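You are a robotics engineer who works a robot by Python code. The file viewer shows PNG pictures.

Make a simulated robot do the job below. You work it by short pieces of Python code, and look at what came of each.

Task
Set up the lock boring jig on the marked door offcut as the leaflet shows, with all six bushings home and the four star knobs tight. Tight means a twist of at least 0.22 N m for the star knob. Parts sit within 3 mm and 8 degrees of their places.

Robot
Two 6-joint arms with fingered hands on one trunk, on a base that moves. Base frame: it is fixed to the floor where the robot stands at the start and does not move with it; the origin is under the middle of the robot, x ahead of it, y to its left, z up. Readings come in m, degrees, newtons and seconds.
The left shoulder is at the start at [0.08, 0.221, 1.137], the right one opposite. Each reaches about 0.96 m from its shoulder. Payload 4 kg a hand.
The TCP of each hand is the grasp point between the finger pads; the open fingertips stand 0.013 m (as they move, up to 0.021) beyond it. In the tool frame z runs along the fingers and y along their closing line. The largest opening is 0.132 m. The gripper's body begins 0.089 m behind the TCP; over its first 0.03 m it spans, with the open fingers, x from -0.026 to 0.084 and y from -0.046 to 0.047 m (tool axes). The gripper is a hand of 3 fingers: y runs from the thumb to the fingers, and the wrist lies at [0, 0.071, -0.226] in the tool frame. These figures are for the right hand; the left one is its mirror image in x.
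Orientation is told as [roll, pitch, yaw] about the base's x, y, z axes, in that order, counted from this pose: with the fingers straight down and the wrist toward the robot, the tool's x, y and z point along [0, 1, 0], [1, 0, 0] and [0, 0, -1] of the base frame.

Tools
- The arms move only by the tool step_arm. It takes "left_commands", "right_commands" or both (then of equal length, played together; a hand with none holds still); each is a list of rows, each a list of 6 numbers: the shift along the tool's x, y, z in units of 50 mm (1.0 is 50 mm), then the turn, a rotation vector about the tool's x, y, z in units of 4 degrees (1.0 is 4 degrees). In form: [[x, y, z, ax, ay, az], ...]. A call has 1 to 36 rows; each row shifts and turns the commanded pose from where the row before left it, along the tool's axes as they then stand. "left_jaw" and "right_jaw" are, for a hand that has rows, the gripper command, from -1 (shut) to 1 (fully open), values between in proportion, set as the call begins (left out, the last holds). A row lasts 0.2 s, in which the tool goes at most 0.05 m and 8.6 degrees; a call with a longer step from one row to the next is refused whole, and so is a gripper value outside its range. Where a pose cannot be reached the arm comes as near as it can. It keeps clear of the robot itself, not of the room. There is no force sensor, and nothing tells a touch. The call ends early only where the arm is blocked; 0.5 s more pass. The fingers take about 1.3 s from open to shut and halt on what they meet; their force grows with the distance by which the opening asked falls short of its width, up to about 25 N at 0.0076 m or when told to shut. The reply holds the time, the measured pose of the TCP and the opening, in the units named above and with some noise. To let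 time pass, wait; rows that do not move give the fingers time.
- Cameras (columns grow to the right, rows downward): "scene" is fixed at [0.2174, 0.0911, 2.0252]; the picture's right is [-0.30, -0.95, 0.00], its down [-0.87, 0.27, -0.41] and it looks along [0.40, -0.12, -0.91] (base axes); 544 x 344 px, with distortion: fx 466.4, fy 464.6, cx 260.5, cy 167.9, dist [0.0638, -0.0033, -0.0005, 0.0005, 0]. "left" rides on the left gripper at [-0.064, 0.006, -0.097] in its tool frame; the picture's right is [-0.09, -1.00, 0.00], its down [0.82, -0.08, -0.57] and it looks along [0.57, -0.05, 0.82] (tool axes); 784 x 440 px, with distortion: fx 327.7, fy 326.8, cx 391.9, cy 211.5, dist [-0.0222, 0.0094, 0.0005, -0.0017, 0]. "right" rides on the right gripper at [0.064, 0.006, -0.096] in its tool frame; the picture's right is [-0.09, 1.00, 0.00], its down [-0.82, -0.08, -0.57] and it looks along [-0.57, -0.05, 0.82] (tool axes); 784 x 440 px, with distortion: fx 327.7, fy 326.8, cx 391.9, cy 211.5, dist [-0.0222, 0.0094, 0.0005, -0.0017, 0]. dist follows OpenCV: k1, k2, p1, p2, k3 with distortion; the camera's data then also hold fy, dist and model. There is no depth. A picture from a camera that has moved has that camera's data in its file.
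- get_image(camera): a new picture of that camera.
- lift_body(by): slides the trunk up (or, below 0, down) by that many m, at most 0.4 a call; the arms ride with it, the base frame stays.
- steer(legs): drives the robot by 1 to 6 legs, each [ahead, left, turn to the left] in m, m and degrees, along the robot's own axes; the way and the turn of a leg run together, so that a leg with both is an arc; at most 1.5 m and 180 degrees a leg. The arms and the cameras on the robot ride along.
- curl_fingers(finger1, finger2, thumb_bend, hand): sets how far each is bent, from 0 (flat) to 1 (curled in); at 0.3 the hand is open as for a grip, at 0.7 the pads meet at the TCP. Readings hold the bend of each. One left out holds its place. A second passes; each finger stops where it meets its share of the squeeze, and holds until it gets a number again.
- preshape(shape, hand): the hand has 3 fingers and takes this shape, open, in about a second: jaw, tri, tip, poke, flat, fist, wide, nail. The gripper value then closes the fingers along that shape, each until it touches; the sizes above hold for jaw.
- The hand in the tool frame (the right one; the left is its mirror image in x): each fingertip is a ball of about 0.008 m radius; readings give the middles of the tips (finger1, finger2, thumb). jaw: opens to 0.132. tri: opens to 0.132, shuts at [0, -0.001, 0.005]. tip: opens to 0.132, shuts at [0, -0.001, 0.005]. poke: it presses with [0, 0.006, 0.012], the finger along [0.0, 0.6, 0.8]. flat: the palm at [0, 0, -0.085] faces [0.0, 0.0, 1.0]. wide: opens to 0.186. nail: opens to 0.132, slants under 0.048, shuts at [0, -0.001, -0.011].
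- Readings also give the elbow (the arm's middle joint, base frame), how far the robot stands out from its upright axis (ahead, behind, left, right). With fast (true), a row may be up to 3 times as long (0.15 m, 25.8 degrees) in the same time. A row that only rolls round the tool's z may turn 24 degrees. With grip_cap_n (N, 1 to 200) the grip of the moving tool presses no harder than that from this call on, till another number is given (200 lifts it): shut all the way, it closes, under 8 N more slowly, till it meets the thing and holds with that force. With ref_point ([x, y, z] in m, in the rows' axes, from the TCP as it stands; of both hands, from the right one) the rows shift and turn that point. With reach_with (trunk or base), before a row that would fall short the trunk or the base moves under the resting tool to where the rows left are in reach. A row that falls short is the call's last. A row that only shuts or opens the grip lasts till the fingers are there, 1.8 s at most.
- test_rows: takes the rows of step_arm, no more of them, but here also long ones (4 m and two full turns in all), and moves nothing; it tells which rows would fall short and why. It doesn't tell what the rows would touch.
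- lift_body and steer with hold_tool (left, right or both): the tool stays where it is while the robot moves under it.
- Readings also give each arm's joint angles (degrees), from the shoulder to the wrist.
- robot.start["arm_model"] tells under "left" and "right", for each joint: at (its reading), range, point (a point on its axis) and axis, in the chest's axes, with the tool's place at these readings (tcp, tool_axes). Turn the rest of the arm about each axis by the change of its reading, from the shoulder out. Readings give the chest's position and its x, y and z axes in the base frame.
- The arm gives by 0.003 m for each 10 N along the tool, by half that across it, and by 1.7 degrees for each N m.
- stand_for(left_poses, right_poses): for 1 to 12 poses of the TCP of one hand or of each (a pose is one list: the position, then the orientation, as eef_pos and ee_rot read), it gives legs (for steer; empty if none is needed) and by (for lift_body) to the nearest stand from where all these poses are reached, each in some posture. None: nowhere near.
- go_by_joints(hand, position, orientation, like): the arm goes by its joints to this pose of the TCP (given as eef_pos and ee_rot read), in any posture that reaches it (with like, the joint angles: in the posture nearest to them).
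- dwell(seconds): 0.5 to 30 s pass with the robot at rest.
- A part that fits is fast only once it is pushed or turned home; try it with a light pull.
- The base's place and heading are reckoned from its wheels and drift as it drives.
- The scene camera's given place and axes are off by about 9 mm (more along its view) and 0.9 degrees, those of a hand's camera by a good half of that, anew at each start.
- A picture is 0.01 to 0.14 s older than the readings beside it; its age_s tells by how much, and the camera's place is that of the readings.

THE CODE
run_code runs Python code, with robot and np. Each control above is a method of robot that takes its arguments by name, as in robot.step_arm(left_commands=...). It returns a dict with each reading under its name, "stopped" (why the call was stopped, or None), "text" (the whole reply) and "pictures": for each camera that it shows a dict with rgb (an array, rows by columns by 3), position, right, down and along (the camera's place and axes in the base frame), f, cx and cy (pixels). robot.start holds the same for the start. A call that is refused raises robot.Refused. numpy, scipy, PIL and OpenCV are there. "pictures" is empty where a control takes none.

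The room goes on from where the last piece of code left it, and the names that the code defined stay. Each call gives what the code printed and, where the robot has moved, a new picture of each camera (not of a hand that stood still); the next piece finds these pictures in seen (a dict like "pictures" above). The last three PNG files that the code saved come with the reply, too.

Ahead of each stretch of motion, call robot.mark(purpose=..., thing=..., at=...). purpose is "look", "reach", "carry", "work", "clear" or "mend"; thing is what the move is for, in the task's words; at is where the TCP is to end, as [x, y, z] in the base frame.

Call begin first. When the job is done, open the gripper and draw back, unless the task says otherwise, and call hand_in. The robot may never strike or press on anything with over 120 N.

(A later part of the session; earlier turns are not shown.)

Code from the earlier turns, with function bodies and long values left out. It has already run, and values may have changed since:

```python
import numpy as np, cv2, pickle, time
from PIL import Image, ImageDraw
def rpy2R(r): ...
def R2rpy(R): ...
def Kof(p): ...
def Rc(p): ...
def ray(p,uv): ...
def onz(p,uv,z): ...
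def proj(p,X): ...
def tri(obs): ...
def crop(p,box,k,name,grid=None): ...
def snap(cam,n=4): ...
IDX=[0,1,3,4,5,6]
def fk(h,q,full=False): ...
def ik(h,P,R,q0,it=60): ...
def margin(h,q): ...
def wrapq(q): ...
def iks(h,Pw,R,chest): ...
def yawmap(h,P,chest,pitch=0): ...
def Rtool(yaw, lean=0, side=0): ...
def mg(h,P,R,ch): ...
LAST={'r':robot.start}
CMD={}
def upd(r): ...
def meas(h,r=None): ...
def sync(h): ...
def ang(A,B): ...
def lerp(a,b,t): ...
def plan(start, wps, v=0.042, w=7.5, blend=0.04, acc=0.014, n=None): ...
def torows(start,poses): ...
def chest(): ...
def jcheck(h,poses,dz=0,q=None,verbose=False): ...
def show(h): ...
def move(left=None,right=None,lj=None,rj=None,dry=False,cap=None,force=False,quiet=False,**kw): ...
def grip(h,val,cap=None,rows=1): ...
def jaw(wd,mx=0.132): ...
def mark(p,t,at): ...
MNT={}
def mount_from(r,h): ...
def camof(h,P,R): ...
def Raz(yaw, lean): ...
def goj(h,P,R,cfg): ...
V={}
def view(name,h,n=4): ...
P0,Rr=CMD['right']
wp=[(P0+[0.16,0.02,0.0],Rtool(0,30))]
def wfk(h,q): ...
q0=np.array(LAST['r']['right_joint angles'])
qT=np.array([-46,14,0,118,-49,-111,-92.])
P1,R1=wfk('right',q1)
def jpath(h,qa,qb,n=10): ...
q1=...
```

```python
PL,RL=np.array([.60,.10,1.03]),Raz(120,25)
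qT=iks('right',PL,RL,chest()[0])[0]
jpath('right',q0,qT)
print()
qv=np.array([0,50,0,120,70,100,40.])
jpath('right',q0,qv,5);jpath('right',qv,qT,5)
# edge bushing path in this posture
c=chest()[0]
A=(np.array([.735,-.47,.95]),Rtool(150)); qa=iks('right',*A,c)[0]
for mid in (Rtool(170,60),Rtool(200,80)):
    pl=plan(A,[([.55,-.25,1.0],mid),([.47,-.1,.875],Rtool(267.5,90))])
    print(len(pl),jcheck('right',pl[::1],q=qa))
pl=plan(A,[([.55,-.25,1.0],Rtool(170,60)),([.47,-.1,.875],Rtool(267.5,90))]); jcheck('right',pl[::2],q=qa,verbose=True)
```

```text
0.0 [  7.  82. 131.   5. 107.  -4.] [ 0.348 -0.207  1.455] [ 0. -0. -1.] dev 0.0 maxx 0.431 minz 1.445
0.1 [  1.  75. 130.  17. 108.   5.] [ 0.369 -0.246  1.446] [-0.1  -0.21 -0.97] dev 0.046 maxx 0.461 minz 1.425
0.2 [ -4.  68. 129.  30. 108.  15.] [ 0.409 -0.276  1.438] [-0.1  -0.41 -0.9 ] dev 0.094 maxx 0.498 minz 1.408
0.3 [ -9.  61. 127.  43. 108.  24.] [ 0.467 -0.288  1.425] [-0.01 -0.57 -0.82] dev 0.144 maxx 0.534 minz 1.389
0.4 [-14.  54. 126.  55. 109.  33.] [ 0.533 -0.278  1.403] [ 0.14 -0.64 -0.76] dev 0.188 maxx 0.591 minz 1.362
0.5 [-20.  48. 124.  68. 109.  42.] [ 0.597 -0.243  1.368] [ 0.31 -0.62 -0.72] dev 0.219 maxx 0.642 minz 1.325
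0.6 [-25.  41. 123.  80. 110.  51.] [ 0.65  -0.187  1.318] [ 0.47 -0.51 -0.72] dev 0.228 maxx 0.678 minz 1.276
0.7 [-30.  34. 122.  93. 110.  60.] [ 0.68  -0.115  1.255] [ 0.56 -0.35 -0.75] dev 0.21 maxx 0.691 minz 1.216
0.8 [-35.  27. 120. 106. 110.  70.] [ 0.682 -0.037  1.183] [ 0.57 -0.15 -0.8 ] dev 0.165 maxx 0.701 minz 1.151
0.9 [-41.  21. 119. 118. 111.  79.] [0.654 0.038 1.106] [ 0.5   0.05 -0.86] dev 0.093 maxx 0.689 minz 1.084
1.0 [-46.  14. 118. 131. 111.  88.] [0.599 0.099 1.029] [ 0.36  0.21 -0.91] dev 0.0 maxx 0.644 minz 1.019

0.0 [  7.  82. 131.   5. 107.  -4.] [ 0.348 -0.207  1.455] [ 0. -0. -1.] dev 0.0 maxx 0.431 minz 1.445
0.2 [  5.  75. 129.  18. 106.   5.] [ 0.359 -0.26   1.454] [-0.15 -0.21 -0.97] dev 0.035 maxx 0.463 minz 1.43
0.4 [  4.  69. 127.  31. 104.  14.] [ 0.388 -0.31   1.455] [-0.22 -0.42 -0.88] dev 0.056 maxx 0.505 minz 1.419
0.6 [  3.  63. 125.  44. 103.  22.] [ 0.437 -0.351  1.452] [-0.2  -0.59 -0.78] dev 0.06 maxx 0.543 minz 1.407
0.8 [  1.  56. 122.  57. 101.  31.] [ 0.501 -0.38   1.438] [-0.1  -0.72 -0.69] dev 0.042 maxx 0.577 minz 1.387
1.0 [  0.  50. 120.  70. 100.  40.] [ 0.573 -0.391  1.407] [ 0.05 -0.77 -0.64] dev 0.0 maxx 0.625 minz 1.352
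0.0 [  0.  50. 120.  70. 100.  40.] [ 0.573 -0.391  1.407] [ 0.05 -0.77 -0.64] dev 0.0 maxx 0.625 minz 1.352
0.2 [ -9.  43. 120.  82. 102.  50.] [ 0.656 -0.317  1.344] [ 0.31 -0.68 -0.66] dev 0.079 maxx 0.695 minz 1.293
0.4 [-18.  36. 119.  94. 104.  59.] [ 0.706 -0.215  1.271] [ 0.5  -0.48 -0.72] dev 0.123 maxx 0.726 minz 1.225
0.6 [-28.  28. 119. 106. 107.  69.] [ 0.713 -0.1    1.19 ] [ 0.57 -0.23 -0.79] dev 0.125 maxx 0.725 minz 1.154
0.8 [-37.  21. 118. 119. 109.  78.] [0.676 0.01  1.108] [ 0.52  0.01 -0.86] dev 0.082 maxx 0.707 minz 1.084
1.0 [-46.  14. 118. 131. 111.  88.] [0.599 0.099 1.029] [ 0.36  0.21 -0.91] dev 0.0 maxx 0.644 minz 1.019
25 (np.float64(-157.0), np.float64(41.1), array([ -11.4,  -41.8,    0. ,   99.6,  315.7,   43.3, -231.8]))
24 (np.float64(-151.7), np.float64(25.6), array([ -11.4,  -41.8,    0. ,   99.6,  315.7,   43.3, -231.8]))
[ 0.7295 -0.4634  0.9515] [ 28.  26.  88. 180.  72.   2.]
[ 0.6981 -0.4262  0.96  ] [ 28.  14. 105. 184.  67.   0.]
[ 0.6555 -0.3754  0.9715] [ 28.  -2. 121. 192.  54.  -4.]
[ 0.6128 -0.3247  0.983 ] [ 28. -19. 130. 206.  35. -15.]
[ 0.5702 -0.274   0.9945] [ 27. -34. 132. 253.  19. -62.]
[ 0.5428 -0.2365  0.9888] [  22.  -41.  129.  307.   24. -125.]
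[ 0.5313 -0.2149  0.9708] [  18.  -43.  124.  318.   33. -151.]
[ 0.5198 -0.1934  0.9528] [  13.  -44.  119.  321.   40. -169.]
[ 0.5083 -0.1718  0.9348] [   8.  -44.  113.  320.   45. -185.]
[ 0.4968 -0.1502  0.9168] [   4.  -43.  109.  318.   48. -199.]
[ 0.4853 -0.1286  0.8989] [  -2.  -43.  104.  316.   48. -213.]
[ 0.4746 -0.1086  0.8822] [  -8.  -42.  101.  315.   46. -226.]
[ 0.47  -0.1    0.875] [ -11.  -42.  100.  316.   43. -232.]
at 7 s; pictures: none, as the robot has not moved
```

```python
def jwps(h,qs,end,n=6):
    qa=np.array(LAST['r'][h+'_joint angles']); off=CMD[h][0]-wfk(h,qa)[0]; Q=[qa]+[np.array(q,float) for q in qs]; out=[]
    tot=n*len(qs)
    for i in range(len(qs)):
        for t in np.linspace(0,1,n+1)[1:]:
            P,R=wfk(h,Q[i]+(Q[i+1]-Q[i])*t); out.append((P+off*(1-(len(out)+1)/tot),R))
    out[-1]=end
    return out
wp=jwps('right',[[3,60,0,122,45,103,25],qT],(PL,RL),4)
move(right=wp,dry=True,v=0.047,w=8.2)
mark('look','leaflet',PL)
move(right=wp,v=0.047,w=8.2)
p=view('leaf','right')
Image.fromarray(p['rgb'][::-1,::-1]).crop((180,50,640,440)).resize((1610,1365),Image.BICUBIC).save('a.png')
```

```text
right rows 26 margin,step,q (np.float64(2.8), np.float64(6.7), array([-46. ,  14. ,   0. , 117.5, 130.7, 111. ,  88. ]))
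every row is in reach
right fingertips at the last pose, as now bent (base frame): [[0.553, 0.16, 1.021], [0.572, 0.171, 1.031], [0.637, 0.036, 1.027]]
right t 13.1 P [0.5983 0.0983 1.0296] rpy [-24.9, 0.1, 119.9] w 0.1319 err mm [-1.7 -1.7 -0.4] deg [-0.1  0.  -0.1] q [-46.2, 13.7, 0.0, 118.3, 130.4, 111.5, 87.8] chest [0.1214, 0.0428, 1.3901]
at 13 s; pictures: scene, right, a.png
```

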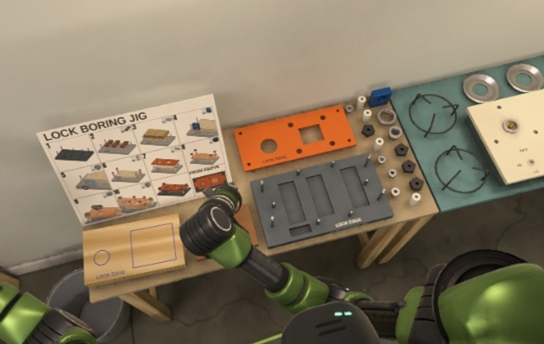

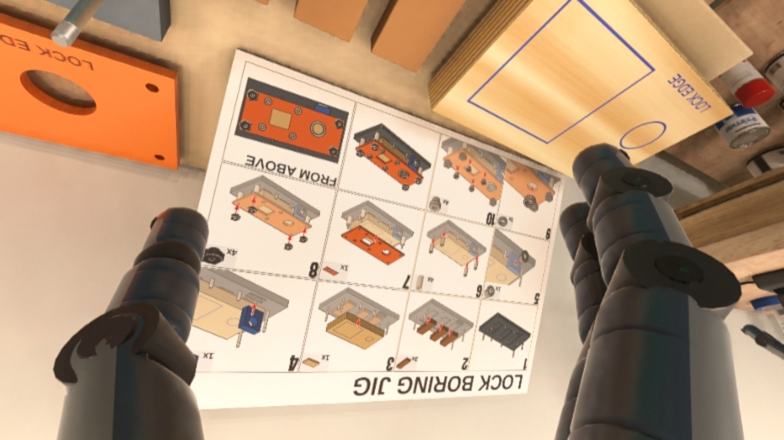

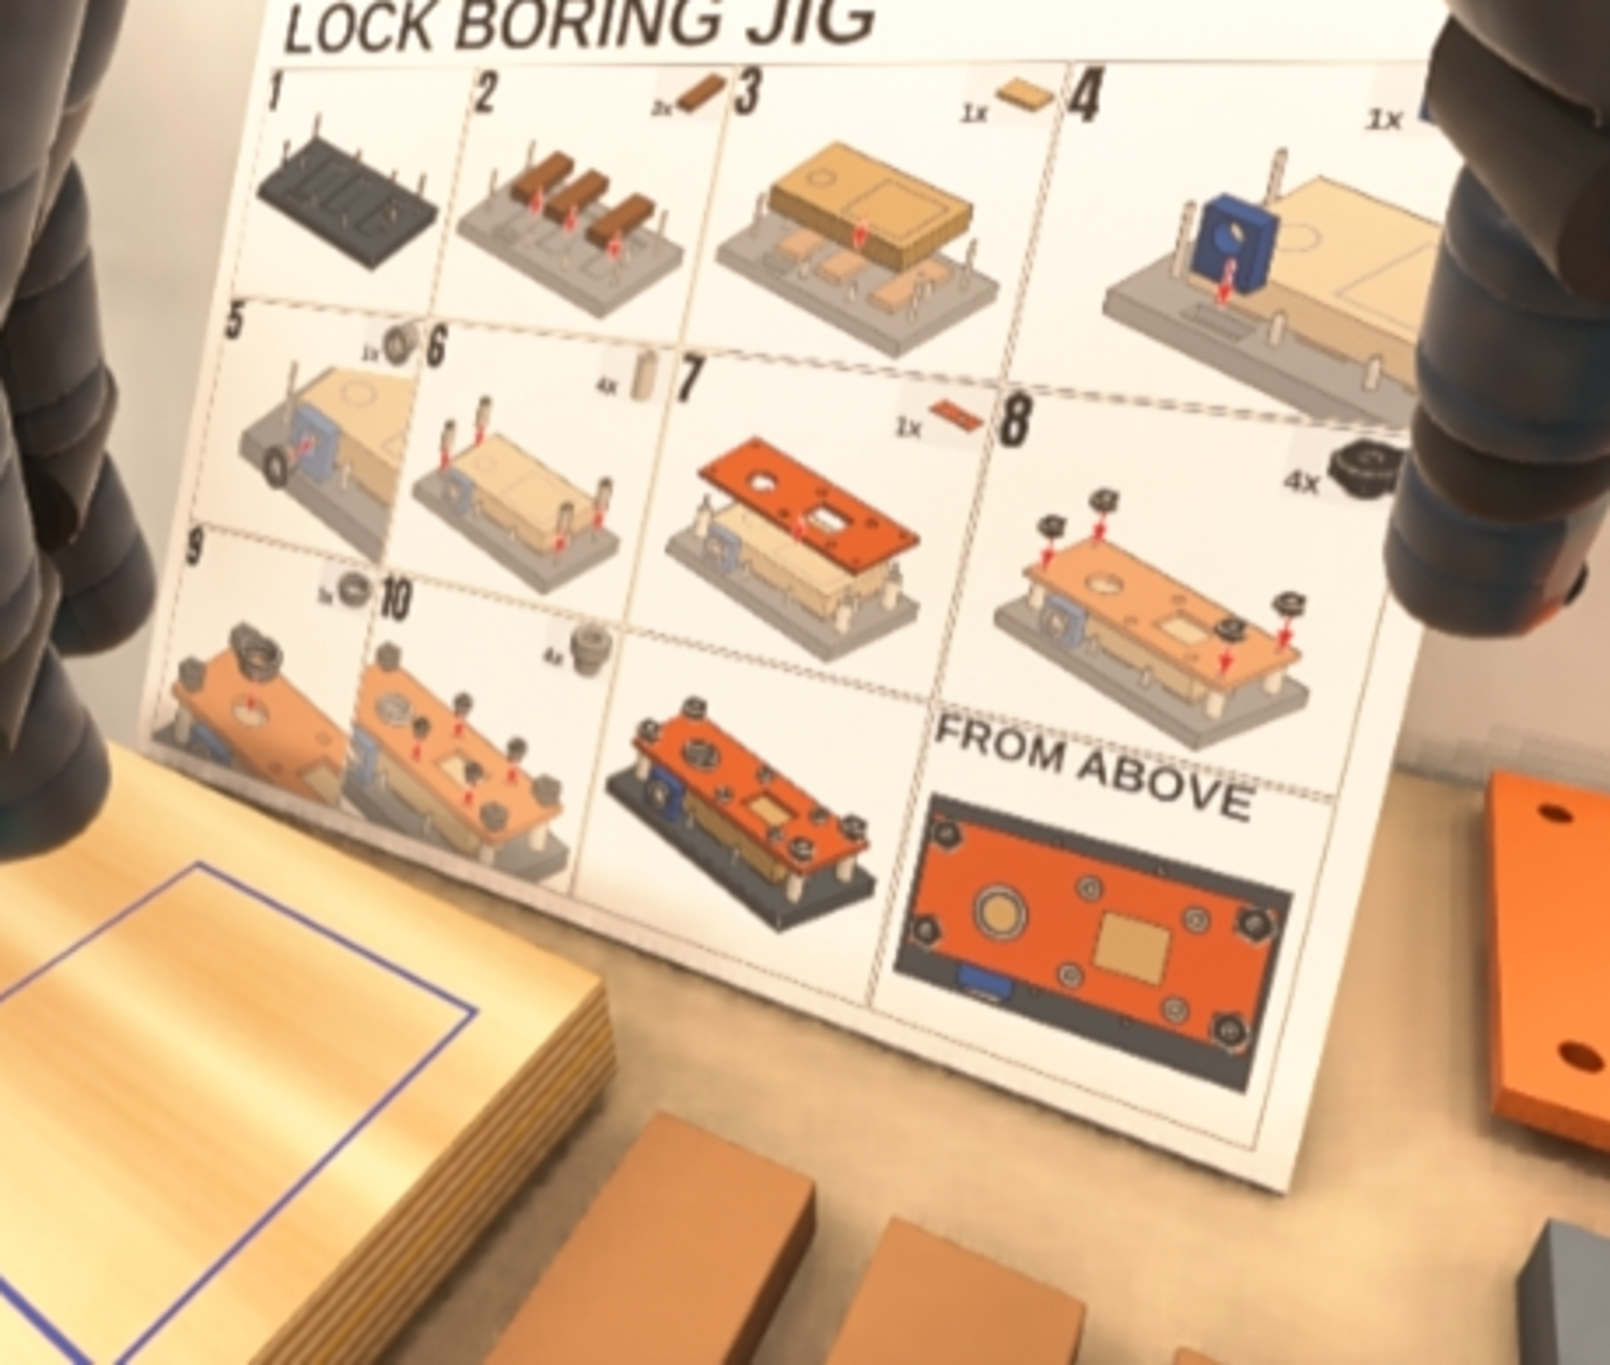

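```python
S1=snap('scene',10)
crop(S1,(225,75,445,255),6,'b.png',10)
P=np.array([.555,-.19,1.0]);R=Raz(110,8)
print(mg('right',P,R,chest()[0]))
bp=np.array([[.512,-.022,.843],[.70,-.03,.843],[.687,-.373,.843],[.5,-.365,.843]])
print(proj(camof('right',P,R),bp))
for P,R in [([.54,-.19,1.02],Raz(110,0)),([.54,-.2,1.0],Raz(105,5)),([.55,-.22,1.02],Raz(115,0))]:
    P=np.array(P);print(mg('right',P,R,chest()[0]),proj(camof('right',P,R),bp).round().tolist())
```

```text
([4, 4], [[-8, -1, 134, 139, 111, 59], [-8, -1, 134, -41, -111, -121]])
[[ 629.4121   60.0638]
 [ 498.2576  231.9895]
 [ 147.1526  156.606 ]
 [  72.93   -150.0915]]
([-4, -4], [[-10, 4, 134, 133, 119, 50], [-10, 4, 134, -47, -119, -130]]) [[596.0, 103.0], [492.0, 261.0], [170.0, 186.0], [148.0, -50.0]]
([0, 0], [[-8, -1, 134, 136, 115, 59], [-8, -1, 134, -44, -115, -121]]) [[634.0, 74.0], [519.0, 247.0], [184.0, 197.0], [125.0, -49.0]]
([0, 0], [[-4, 4, 134, 139, 114, 44], [-4, 4, 134, -41, -114, -136]]) [[623.0, 121.0], [502.0, 267.0], [188.0, 169.0], [202.0, -76.0]]
at 13 s; pictures: b.png
```

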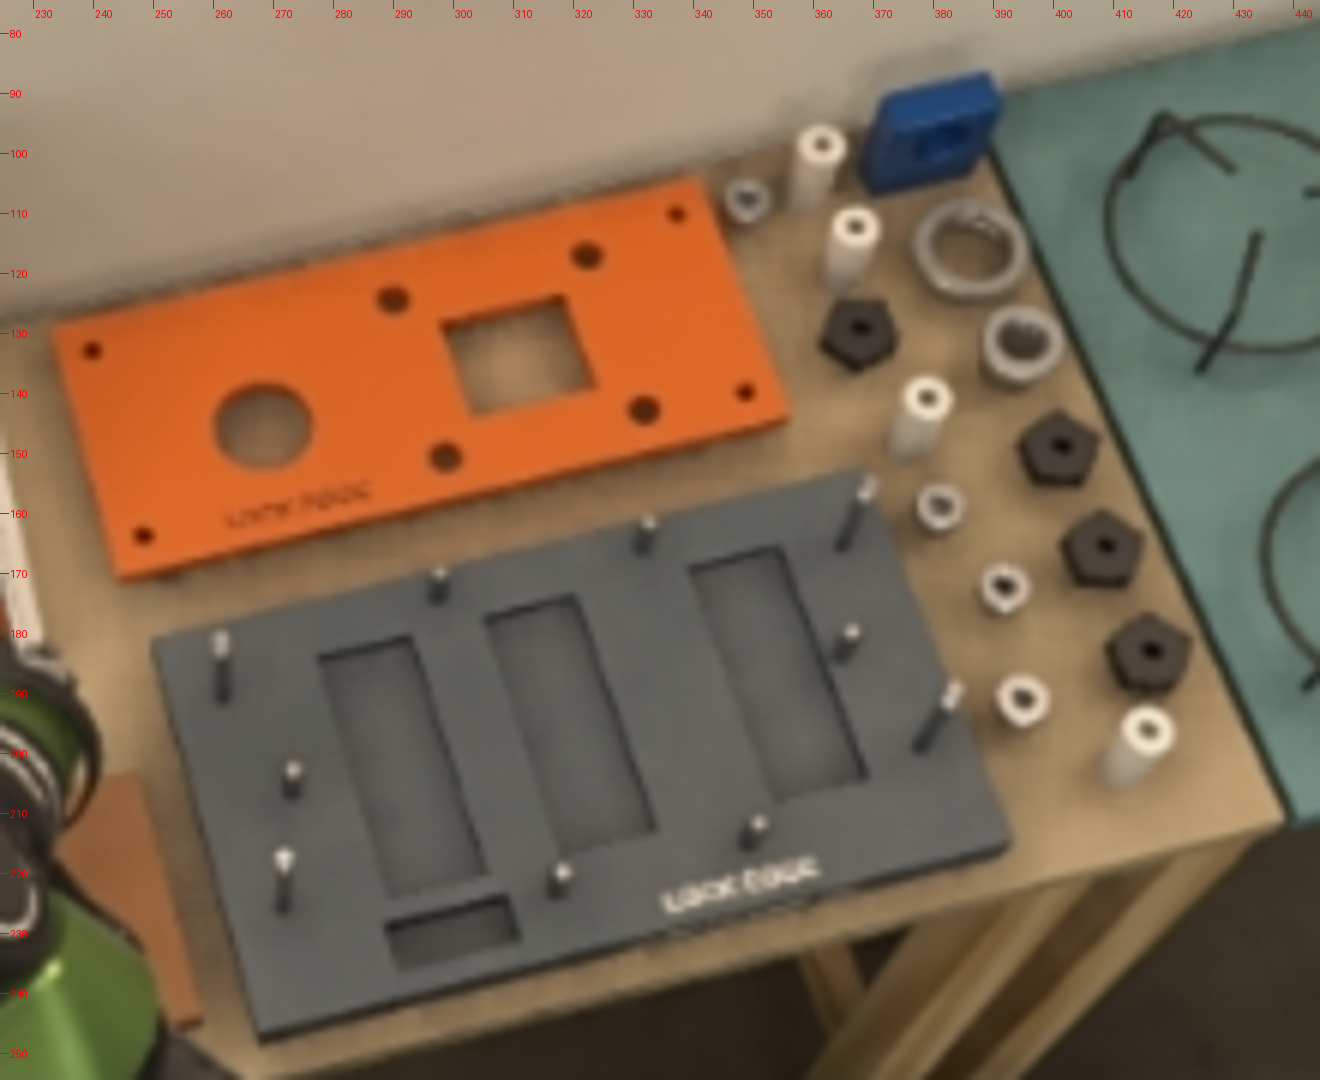

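```python
c=chest()[0]
PLf,RLf=np.array([.59,.19,.99]),Rtool(87.5,8)
qs=iks('left',PLf,RLf,c);print([q.round() for q in qs])
ql=np.array(LAST['r']['left_joint angles'])
jpath('left',ql,qs[1])
print(proj(camof('left',PLf,RLf),[[.588,.15,.84],[.585,.02,.84],[.65,.15,.84],[.53,.15,.84],[.53,.19,.87],[.665,.18,.87]]).round())
PR,RR=np.array([.56,-.19,1.0]),Raz(110,10)
wl=jwps('left',[qs[1]],(PLf,RLf),6)
move(left=wl,right=[(PR,RR)],dry=True)
```

```text
[array([  -0.,    6.,    0.,  124., -135.,  115.,  -69.]), array([  -0.,    6.,    0.,  124.,   45., -115.,  111.])]
0.0 [  41.   38.   78.  -31. -116.  -48.] [0.649 0.726 1.009] [ 0.34  0.34 -0.88] dev 0.0 maxx 0.73 minz 0.973
0.1 [  37.   34.   83.  -23. -116.  -32.] [0.689 0.686 1.008] [ 0.44  0.39 -0.81] dev 0.044 maxx 0.765 minz 0.959
0.2 [  33.   31.   87.  -15. -116.  -16.] [0.718 0.641 1.007] [ 0.51  0.43 -0.75] dev 0.078 maxx 0.787 minz 0.949
0.3 [  29.   28.   92.   -8. -116.   -0.] [0.737 0.591 1.007] [ 0.54  0.45 -0.71] dev 0.102 maxx 0.796 minz 0.942
0.4 [  24.   25.   97.   -0. -116.   16.] [0.745 0.538 1.004] [ 0.55  0.45 -0.7 ] dev 0.117 maxx 0.795 minz 0.938
0.5 [  20.   22.  101.    7. -116.   32.] [0.744 0.483 1.   ] [ 0.54  0.43 -0.72] dev 0.122 maxx 0.784 minz 0.937
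0.6 [  16.   19.  106.   15. -116.   47.] [0.733 0.424 0.994] [ 0.51  0.39 -0.77] dev 0.117 maxx 0.764 minz 0.938
0.7 [  12.   15.  110.   23. -116.   63.] [0.712 0.364 0.989] [ 0.46  0.32 -0.83] dev 0.103 maxx 0.743 minz 0.943
0.8 [   8.   12.  115.   30. -116.   79.] [0.681 0.303 0.985] [ 0.38  0.23 -0.9 ] dev 0.079 maxx 0.724 minz 0.951
0.9 [   4.    9.  119.   38. -115.   95.] [0.64  0.244 0.984] [ 0.27  0.11 -0.96] dev 0.045 maxx 0.696 minz 0.963
1.0 [  -0.    6.  124.   45. -115.  111.] [0.589 0.189 0.989] [ 0.14 -0.   -0.99] dev 0.0 maxx 0.66 minz 0.978
[[440. 123.]
 [604. 136.]
 [450.  32.]
 [433. 193.]
 [385. 206.]
 [411.  -2.]]
left rows 19 margin,step,q (np.float64(-1.8), np.float64(10.4), array([  -0.3,    6.2,    0. ,  124.1,   45.3, -115.6,  110.6]))
right rows 19 margin,step,q (np.float64(2.0), np.float64(3.1), array([ -8.1,  -1.3,   0. , 134.7, 140.5, 109.1,  60.1]))
left hand would fall short: row 1, 2, 3, 4, 5, 6, 7, 8, 9, 10, 11, 12, 13, 14, 15, 16, 17, 18, 19 (row 1: joint 5 at its end (1 is at the shoulder); short by 0.008 m and 2.0 degrees; the last pose is in reach with the trunk moved by 0.05 m; with reach_with the robot looks for a place from which the rows are in reach)
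left fingertips at the last pose, as now bent (base frame): [[0.602, 0.263, 0.989], [0.578, 0.264, 0.985], [0.583, 0.114, 0.987]]
right fingertips at the last pose, as now bent (base frame): [[0.522, -0.124, 0.993], [0.545, -0.116, 0.997], [0.584, -0.26, 0.996]]
at 13 s; pictures: scene
```

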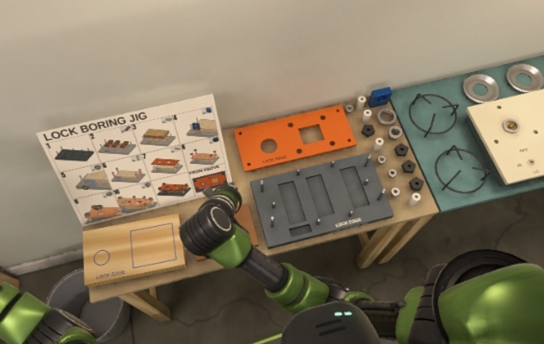

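```python
PLf,RLf=np.array([.60,.15,.96]),Rtool(87.5,10)
qs=iks('left',PLf,RLf,c);print([q.round() for q in qs])
qv=[24,12,0,105,0,-100,15]
jpath('left',ql,qv,4);jpath('left',qv,qs[1],4)
print(proj(camof('left',PLf,RLf),[[.588,.15,.84],[.585,.02,.84],[.65,.15,.84],[.53,.15,.84],[.53,.19,.87],[.665,.18,.87]]).round())
wl=jwps('left',[qv,qs[1]],(PLf,RLf),3)
move(left=wl,right=[(PR,RR)],dry=True)
```

```text
[array([  -7.,    4.,    0.,  120., -139.,  107.,  -71.]), array([  -7.,    4.,    0.,  120.,   41., -107.,  109.])]
0.0 [  41.   38.   78.  -31. -116.  -48.] [0.649 0.726 1.009] [ 0.34  0.34 -0.88] dev 0.0 maxx 0.73 minz 0.973
0.2 [  37.   31.   85.  -23. -112.  -32.] [0.686 0.683 0.992] [ 0.47  0.41 -0.78] dev 0.022 maxx 0.762 minz 0.942
0.5 [  32.   25.   92.  -15. -108.  -16.] [0.712 0.633 0.982] [ 0.58  0.45 -0.68] dev 0.028 maxx 0.778 minz 0.919
0.8 [  28.   18.   98.   -8. -104.   -1.] [0.724 0.578 0.975] [ 0.64  0.47 -0.6 ] dev 0.021 maxx 0.778 minz 0.903
1.0 [  24.   12.  105.    0. -100.   15.] [0.723 0.521 0.97 ] [ 0.68  0.48 -0.55] dev 0.0 maxx 0.763 minz 0.895
0.0 [  24.   12.  105.    0. -100.   15.] [0.723 0.521 0.97 ] [ 0.68  0.48 -0.55] dev 0.0 maxx 0.763 minz 0.895
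0.2 [  16.   10.  109.   10. -102.   38.] [0.728 0.433 0.967] [ 0.64  0.44 -0.63] dev 0.032 maxx 0.755 minz 0.901
0.5 [   9.    8.  113.   20. -103.   62.] [0.71  0.338 0.959] [ 0.55  0.33 -0.77] dev 0.045 maxx 0.729 minz 0.911
0.8 [   1.    6.  117.   31. -105.   85.] [0.667 0.24  0.954] [ 0.4   0.17 -0.9 ] dev 0.036 maxx 0.707 minz 0.926
1.0 [  -7.    4.  120.   41. -107.  109.] [0.599 0.149 0.959] [ 0.17 -0.   -0.99] dev 0.0 maxx 0.666 minz 0.948
[[387. 151.]
 [568. 163.]
 [391.  52.]
 [384. 224.]
 [325. 242.]
 [335.  16.]]
left rows 20 margin,step,q (np.float64(-0.6), np.float64(9.6), array([  -6.5,    4.2,    0. ,  120.5,   40.8, -106.7,  108.9]))
right rows 20 margin,step,q (np.float64(2.0), np.float64(3.0), array([ -8.1,  -1.3,   0. , 134.7, 140.5, 109.1,  60.1]))
every row is in reach
left fingertips at the last pose, as now bent (base frame): [[0.612, 0.223, 0.959], [0.588, 0.224, 0.955], [0.593, 0.074, 0.957]]
right fingertips at the last pose, as now bent (base frame): [[0.522, -0.124, 0.993], [0.545, -0.116, 0.997], [0.584, -0.26, 0.996]]
at 13 s; pictures: scene
```

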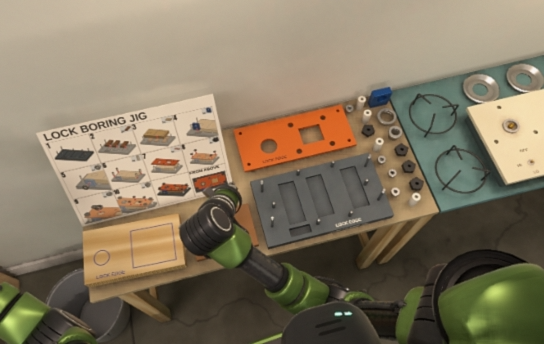

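```python
qv=[24,12,0,120,2,-104,18]
jpath('left',ql,qv,3);jpath('left',qv,qs[1],3)
wl=jwps('left',[qv,qs[1]],(PLf,RLf),3)
assert min(w[0][2] for w in wl[:-1])>0.98
mark('reach','pad',PLf)
move(left=wl,right=[(PR,RR)],lj=jaw(0.06),force=True)
view('R_base','right');view('L_pads','left')
```

```text
0.0 [  41.   38.   78.  -31. -116.  -48.] [0.649 0.726 1.009] [ 0.34  0.34 -0.88] dev 0.0 maxx 0.73 minz 0.973
0.3 [  35.   29.   92.  -20. -112.  -26.] [0.699 0.667 1.023] [ 0.55  0.45 -0.7 ] dev 0.031 maxx 0.769 minz 0.964
0.7 [  30.   21.  106.   -9. -108.   -4.] [0.721 0.594 1.049] [ 0.69  0.51 -0.52] dev 0.031 maxx 0.77 minz 0.974
1.0 [  24.   12.  120.    2. -104.   18.] [0.715 0.514 1.079] [ 0.76  0.52 -0.39] dev 0.0 maxx 0.74 minz 1.0
0.0 [  24.   12.  120.    2. -104.   18.] [0.715 0.514 1.079] [ 0.76  0.52 -0.39] dev 0.0 maxx 0.74 minz 1.0
0.3 [  14.    9.  120.   15. -105.   48.] [0.72  0.397 1.034] [ 0.69  0.42 -0.59] dev 0.041 maxx 0.737 minz 0.973
0.7 [   4.    7.  120.   28. -106.   79.] [0.682 0.271 0.988] [ 0.51  0.23 -0.83] dev 0.045 maxx 0.709 minz 0.953
1.0 [  -7.    4.  120.   41. -107.  109.] [0.599 0.149 0.959] [ 0.17 -0.   -0.99] dev 0.0 maxx 0.666 minz 0.948
left rows 22 margin,step,q (np.float64(-0.8), np.float64(9.1), array([  -6.5,    4.2,    0. ,  120.5,   40.8, -106.7,  108.9]))
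left t 13.9 P [0.6512 0.7261 1.007 ] rpy [21.4, -19.5, -3.9] w 0.0884 err mm [ 51.2 576.1  47. ] deg [ 39.    7.5 -82.7] q [40.9, 37.6, 0.0, 78.2, -30.7, -116.3, -47.5] chest [0.1215, 0.0428, 1.3901]
right t 13.9 P [0.5985 0.0956 1.0301] rpy [-24.9, 0.1, 119.9] w 0.1319 err mm [ 38.5 285.6  30.1] deg [  6.2 -13.6   9.9] q [-45.9, 13.3, 0.0, 118.9, 130.5, 111.4, 87.5] chest [0.1215, 0.0428, 1.3901]
at 15 s; pictures: scene, right, left
```

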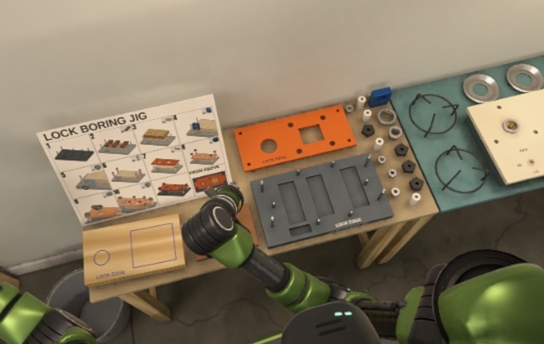

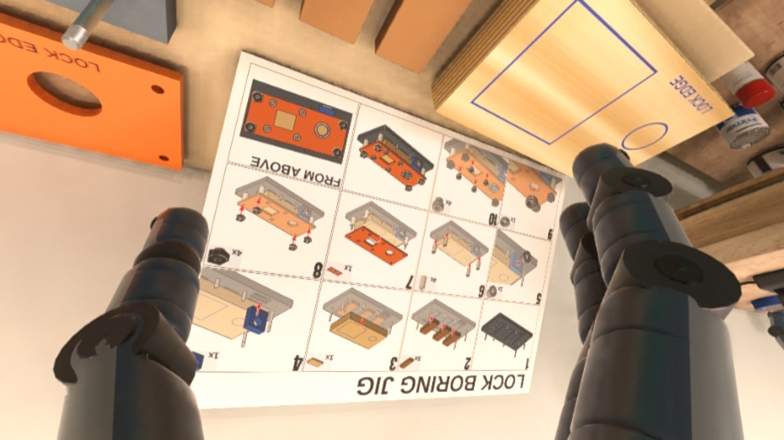

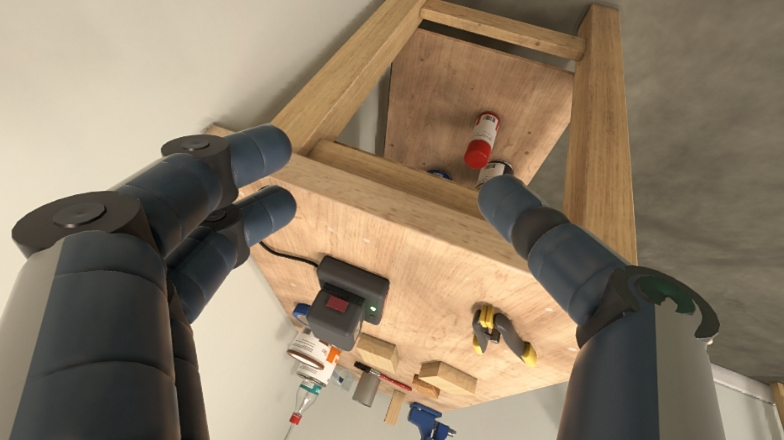

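```python
print(LAST['r']['text']); print([k for k in LAST['r']])
```

```text
time: 13.9
left_eef_pos: [0.6512, 0.7261, 1.007]
left_ee_rot: [21.4, -19.5, -3.9]
left_width: 0.0884
left_shape: jaw
left_bend: [0.44, 0.44, 0.43]
left_fingertips: [[-0.0125, 0.0514, 0.0055], [0.012, 0.0508, 0.0069], [-0.0006, -0.053, 0.0037]]
left_joint angles: [40.9, 37.6, 0.0, 78.2, -30.7, -116.3, -47.5]
left_elbow: [0.3923, 0.4306, 1.1167]
left hand out of reach, approached as far as the arm can: row 1 (row 1: joint 5 at its end (1 is at the shoulder); short by 0.007 m and 2.0 degrees)
right_eef_pos: [0.5985, 0.0956, 1.0301]
right_ee_rot: [-24.9, 0.1, 119.9]
right_width: 0.1319
right_shape: jaw
right_bend: [0.3, 0.3, 0.3]
right_fingertips: [[0.0127, 0.0743, 0.0049], [-0.0122, 0.0737, 0.0046], [-0.0006, -0.0747, 0.0037]]
right_joint angles: [-45.9, 13.3, 0.0, 118.9, 130.5, 111.4, 87.5]
right_elbow: [0.2831, -0.0931, 1.0349]
left joints allow a turn about the tool's z of: [120.0, 0.0]
right joints allow a turn about the tool's z of: [0.0, -80.0]
trunk travel left (down, up): [-0.643, 0.197]
robot x, y, heading: [0.1164, 0.0397, -0.0]
stands out: [0.597, 0.29, 0.707, 0.32]
chest position: [0.1215, 0.0428, 1.3901]
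chest axes: [[1.0, -0.0005, -0.0024], [0.0005, 1.0, -0.0018], [0.0024, 0.0018, 1.0]]
['stopped', 'text', 'time', 'left_eef_pos', 'left_ee_rot', 'left_width', 'left_shape', 'left_bend', 'left_fingertips', 'left_joint angles', 'left_elbow', 'left hand out of reach, approached as far as the arm can', 'right_eef_pos', 'right_ee_rot', 'right_width', 'right_shape', 'right_bend', 'right_fingertips', 'right_joint angles', 'right_elbow', "left joints allow a turn about the tool's z of", "right joints allow a turn about the tool's z of", 'trunk travel left (down, up)', 'robot x, y, heading', 'stands out', 'chest position', 'chest axes', 'pictures']
at 15 s; pictures: none, as the robot has not moved
```

```python
def runposes(pl,lj=None,rj=None,cap=None,quiet=False,test=True):
    N=max(len(x) for x in pl.values())
    for i in range(0,N,36):
        a={h+'_commands':torows(CMD[h],pl[h][i:i+36]) for h in pl}
        if test:
            t=robot.test_rows(**a)['text']
            if 'fall short' in t: print(t); raise Exception('would fall short')
        if lj is not None: a['left_jaw']=lj
        if rj is not None: a['right_jaw']=rj
        if cap is not None: a['grip_cap_n']=cap
        r=upd(robot.step_arm(**a))
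        for h in pl: CMD[h]=pl[h][i:i+36][-1]
        if r['stopped'] or 'out of reach' in r['text']:
            print(r['text'])
            for h in pl: sync(h)
            raise Exception('ended early')
    if not quiet:
        for h in pl: show(h)
    return r
def move(left=None,right=None,lj=None,rj=None,dry=False,cap=None,quiet=False,**kw):
    pl={h:plan(CMD[h],wp,**kw) for h,wp in (('left',left),('right',right)) if wp}
    N=max(len(x) for x in pl.values())
    if len(pl)==2: pl={h:plan(CMD[h],wp,n=N,**kw) for h,wp in (('left',left),('right',right))}
    for h in pl:
        m=jcheck(h,pl[h])
        if dry or m[0]<1: print(h,'rows',N,'margin,step,q',m)
    if dry:
        print(robot.test_rows(**{h+'_commands':torows(CMD[h],pl[h][:36]) for h in pl})['text']); return
    return runposes(pl,lj,rj,cap,quiet)
sync('left');sync('right')
wl=jwps('left',[[38,33,0,85,-25,-108,-38],qv,qs[1]],(PLf,RLf),2)
pl={'left':plan(CMD['left'],wl)}
pl['left']=pl['left'][1:]
pl['right']=plan(CMD['right'],[(PR,RR)],n=len(pl['left']))
print(jcheck('left',pl['left'][:3],verbose=True))
runposes(pl,lj=jaw(0.06))
view('R_base','right');view('L_pads','left')
```

```text
[0.671  0.7192 1.0104] [  40.   36.   81.  -28. -112.  -43.]
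[0.6913 0.7095 1.0161] [  38.   34.   84.  -25. -109.  -39.]
[0.7034 0.6869 1.024 ] [  37.   31.   89.  -21. -108.  -32.]
(np.float64(2.5), np.float64(6.7), array([  36.6,   30.6,    0. ,   89.3,  -21.4, -108.5,  -31.9]))
left t 20.0 P [0.5989 0.1489 0.9609] rpy [-9.8, -0.6, 87.6] w 0.0594 err mm [-1.1 -1.1  0.9] deg [0.2 0.2 0.1] q [-6.5, 4.1, 0.0, 121.3, 40.9, -107.3, 109.4] chest [0.1206, 0.0394, 1.3909]
right t 20.0 P [ 0.5594 -0.1892  1.0008] rpy [-10.1, 0.1, 109.7] w 0.1319 err mm [-0.6  0.8  0.8] deg [-0.1 -0.1 -0.3] q [-8.7, -1.7, 0.0, 135.2, 140.0, 109.4, 60.6] chest [0.1206, 0.0394, 1.3909]
at 20 s; pictures: scene, right, left
```

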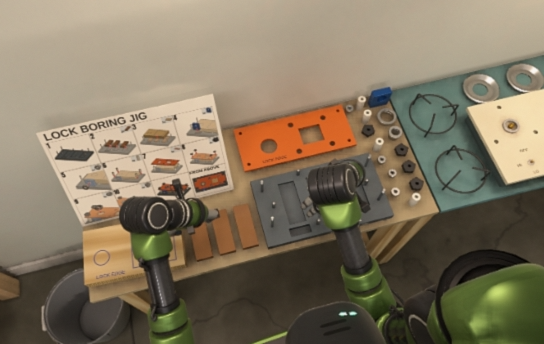

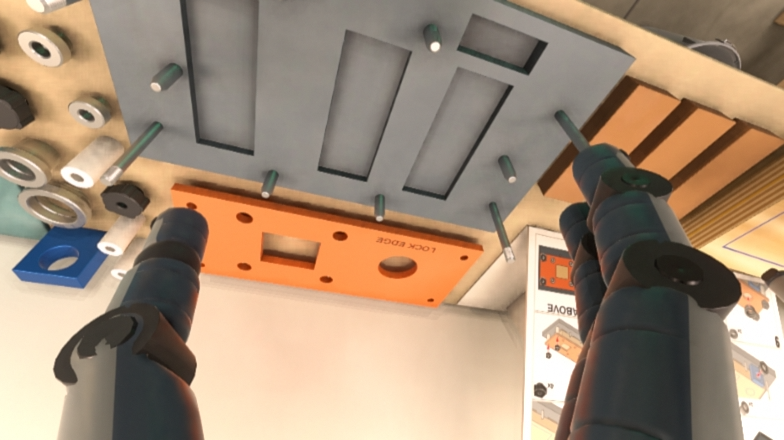

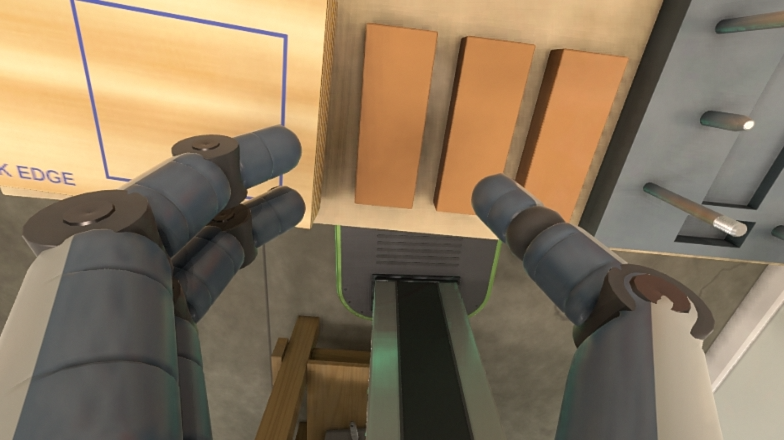

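```python
crop(V['R_base'],(0,0,400,320),4,'a.png',20)
crop(V['R_base'],(384,0,784,320),4,'b.png',20)
crop(V['L_pads'],(260,0,784,280),3,'c.png',20)
```

```text
at 20 s; pictures: a.png, b.png, c.png
```

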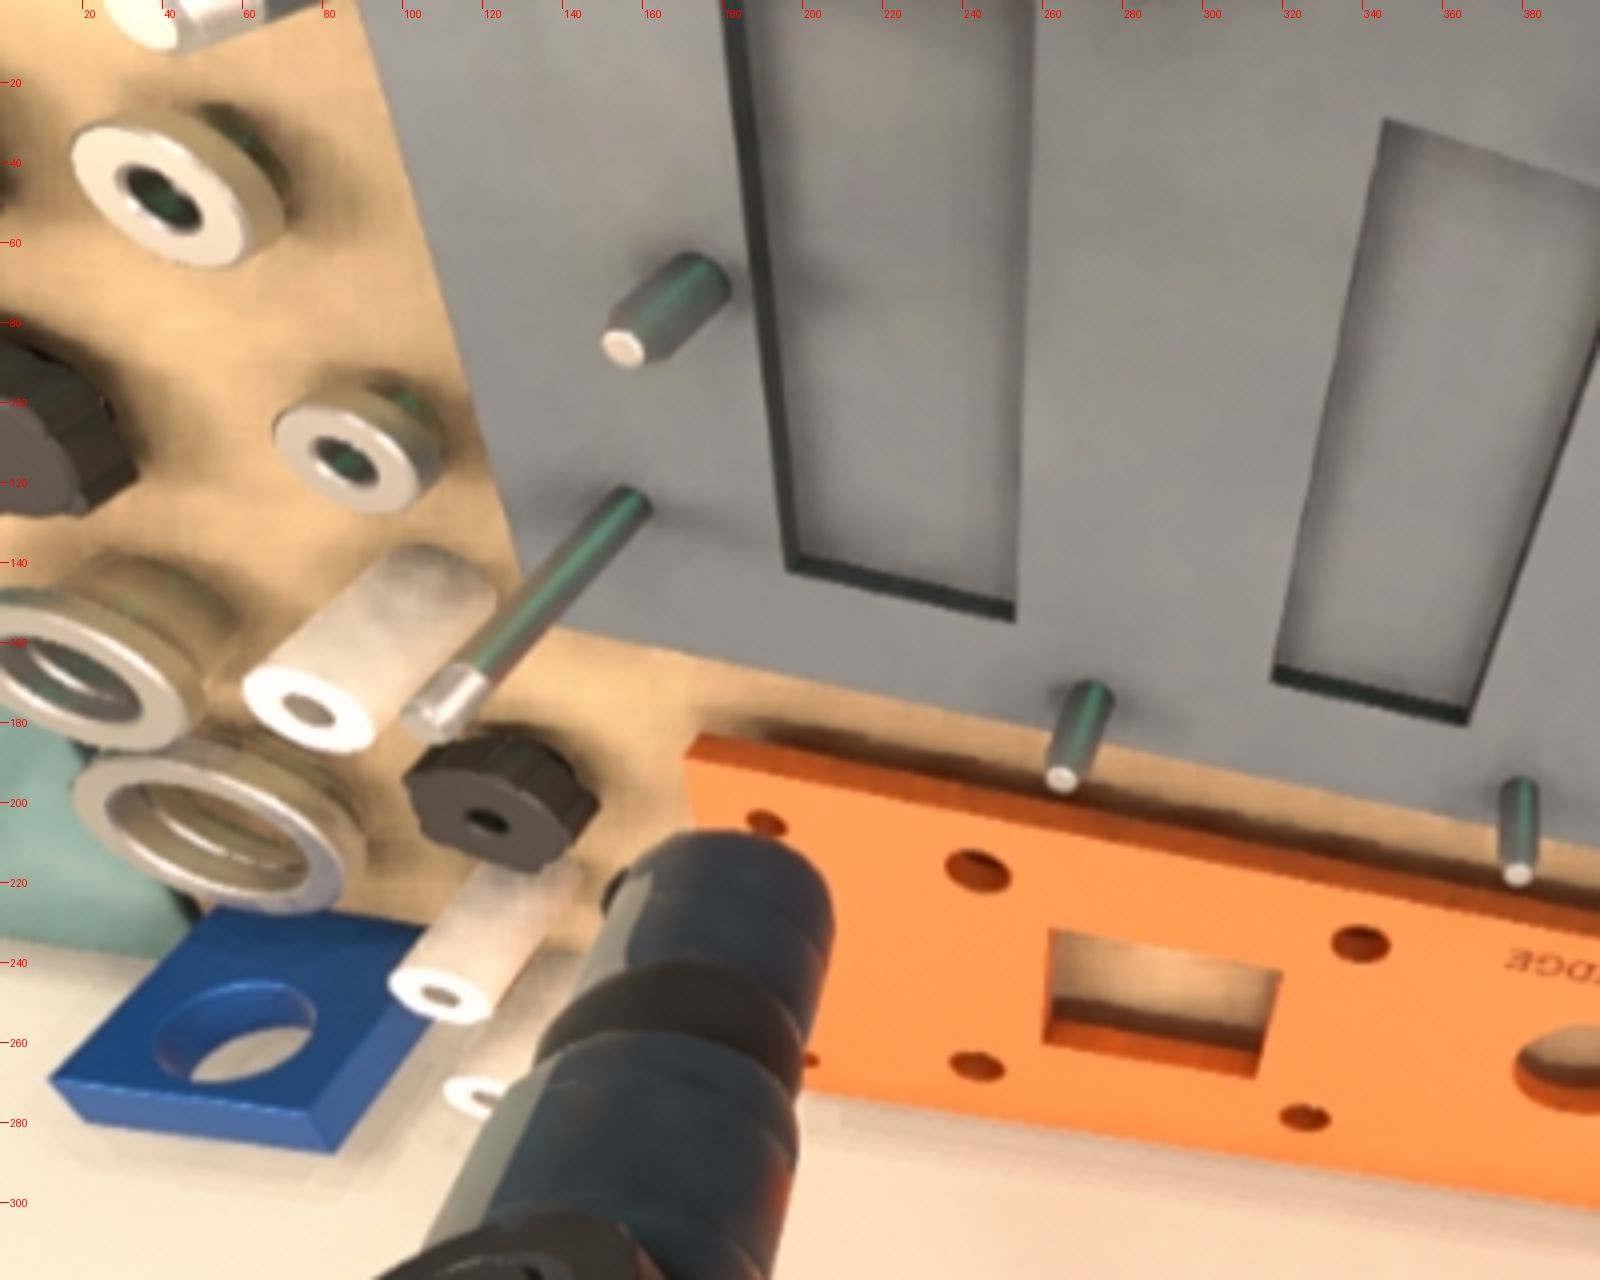

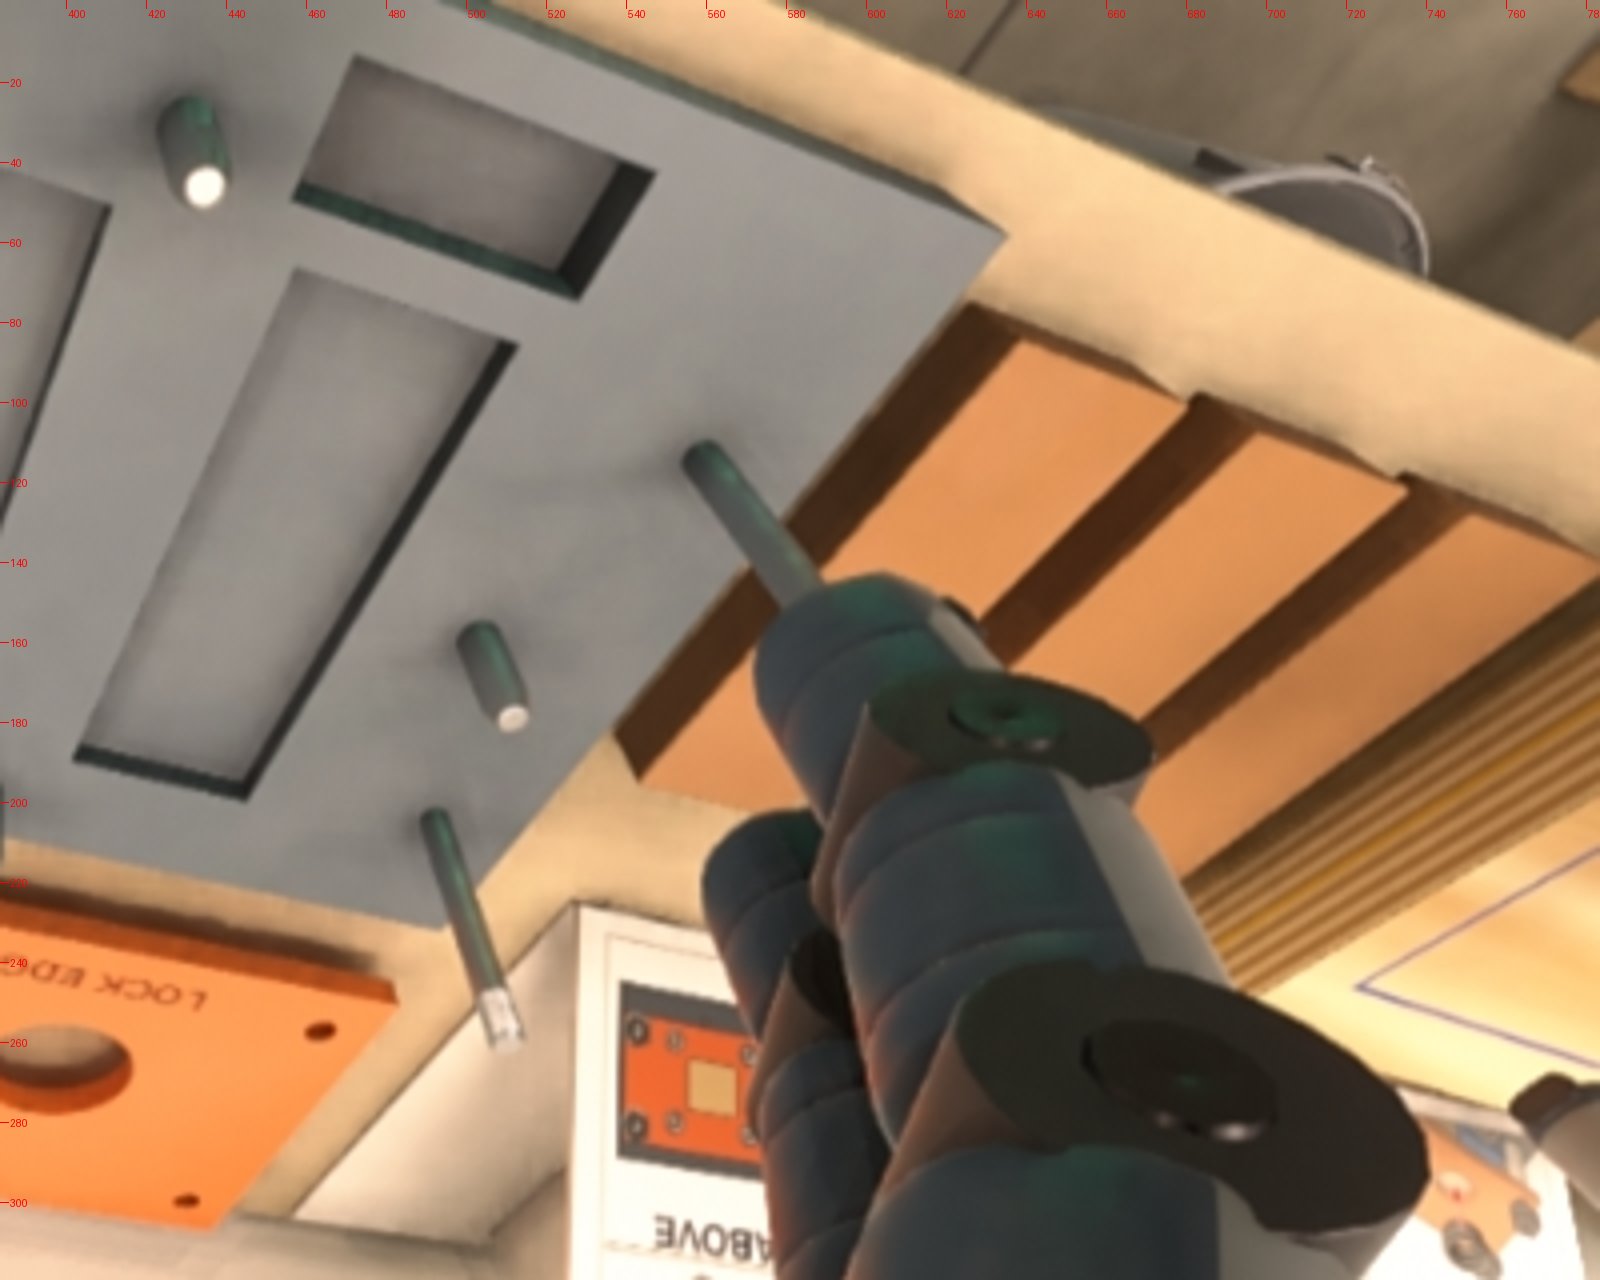

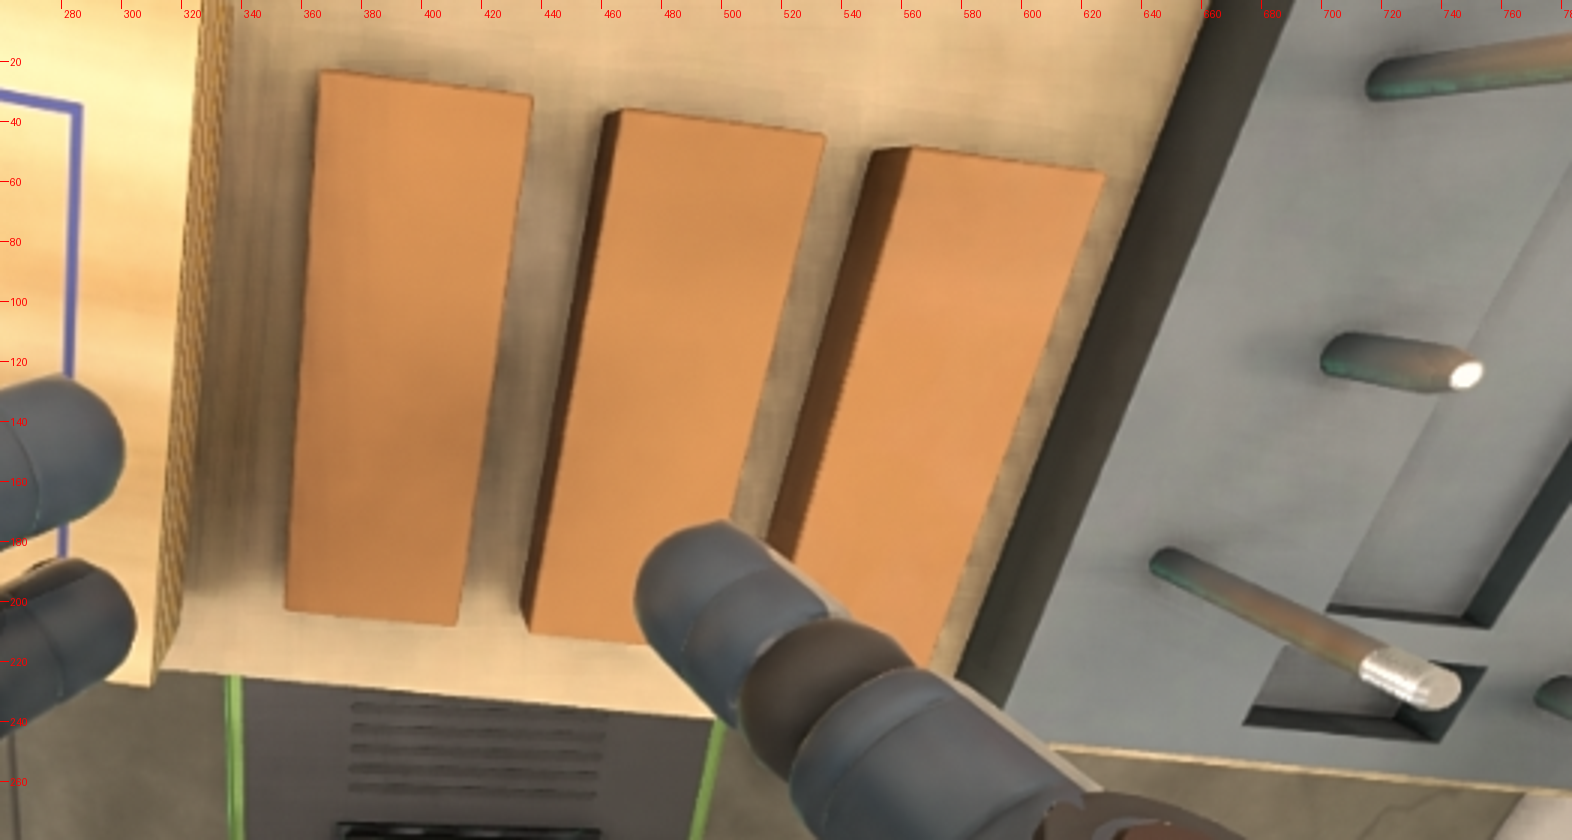

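```python
crop(V['leaf'],(0,0,400,200),4,'a.png',20)
crop(V['leaf'],(384,0,784,200),4,'b.png',20)
def sphere_outline(p,C,r,n=60):
    d=C-p['position'];D=np.linalg.norm(d);d=d/D
    u=np.cross(d,[0.3,0.5,0.8]);u/=np.linalg.norm(u);v=np.cross(d,u)
    rr=r*np.sqrt(1-(r/D)**2); C2=C-d*r*r/D
    a=np.linspace(0,2*np.pi,n); return C2+rr*(np.outer(np.cos(a),u)+np.outer(np.sin(a),v))
def overlay(p,curves,box,k,name,grid=20,col=(0,255,0),pts=None):
    crop(p,box,k,name,grid); im=Image.open(name); d=ImageDraw.Draw(im)
    for cv in curves:
        uv=(np.atleast_2d(proj(p,cv))-box[:2]+.5)*k
        if len(uv)==1:
            x,y=uv[0]; d.line([(x-5,y),(x+5,y)],fill=col); d.line([(x,y-5),(x,y+5)],fill=col)
        else: d.line([tuple(x) for x in uv],fill=col,width=1)
    im.save(name)
for h,nm in (('left','L_pads'),('right','R_base')):
    p=dict(V[nm]); 
    nom={'left':[-0.064,0.006,-0.097],'right':[0.064,0.006,-0.096]}[h]
    p['position']=np.array(nom); p['right'],p['down'],p['along']=MNT[h][1].T
    overlay(p,[sphere_outline(p,t,0.008) for t in p['tips']],(130,110,680,280),3,h+'.png')
a=Image.open('left.png');b=Image.open('right.png');im=Image.new('RGB',(a.width,a.height*2));im.paste(a,(0,0));im.paste(b,(0,a.height));im.save('c.png')
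import os;os.remove('left.png');os.remove('right.png')
```

```text
at 20 s; pictures: a.png, b.png, c.png
```

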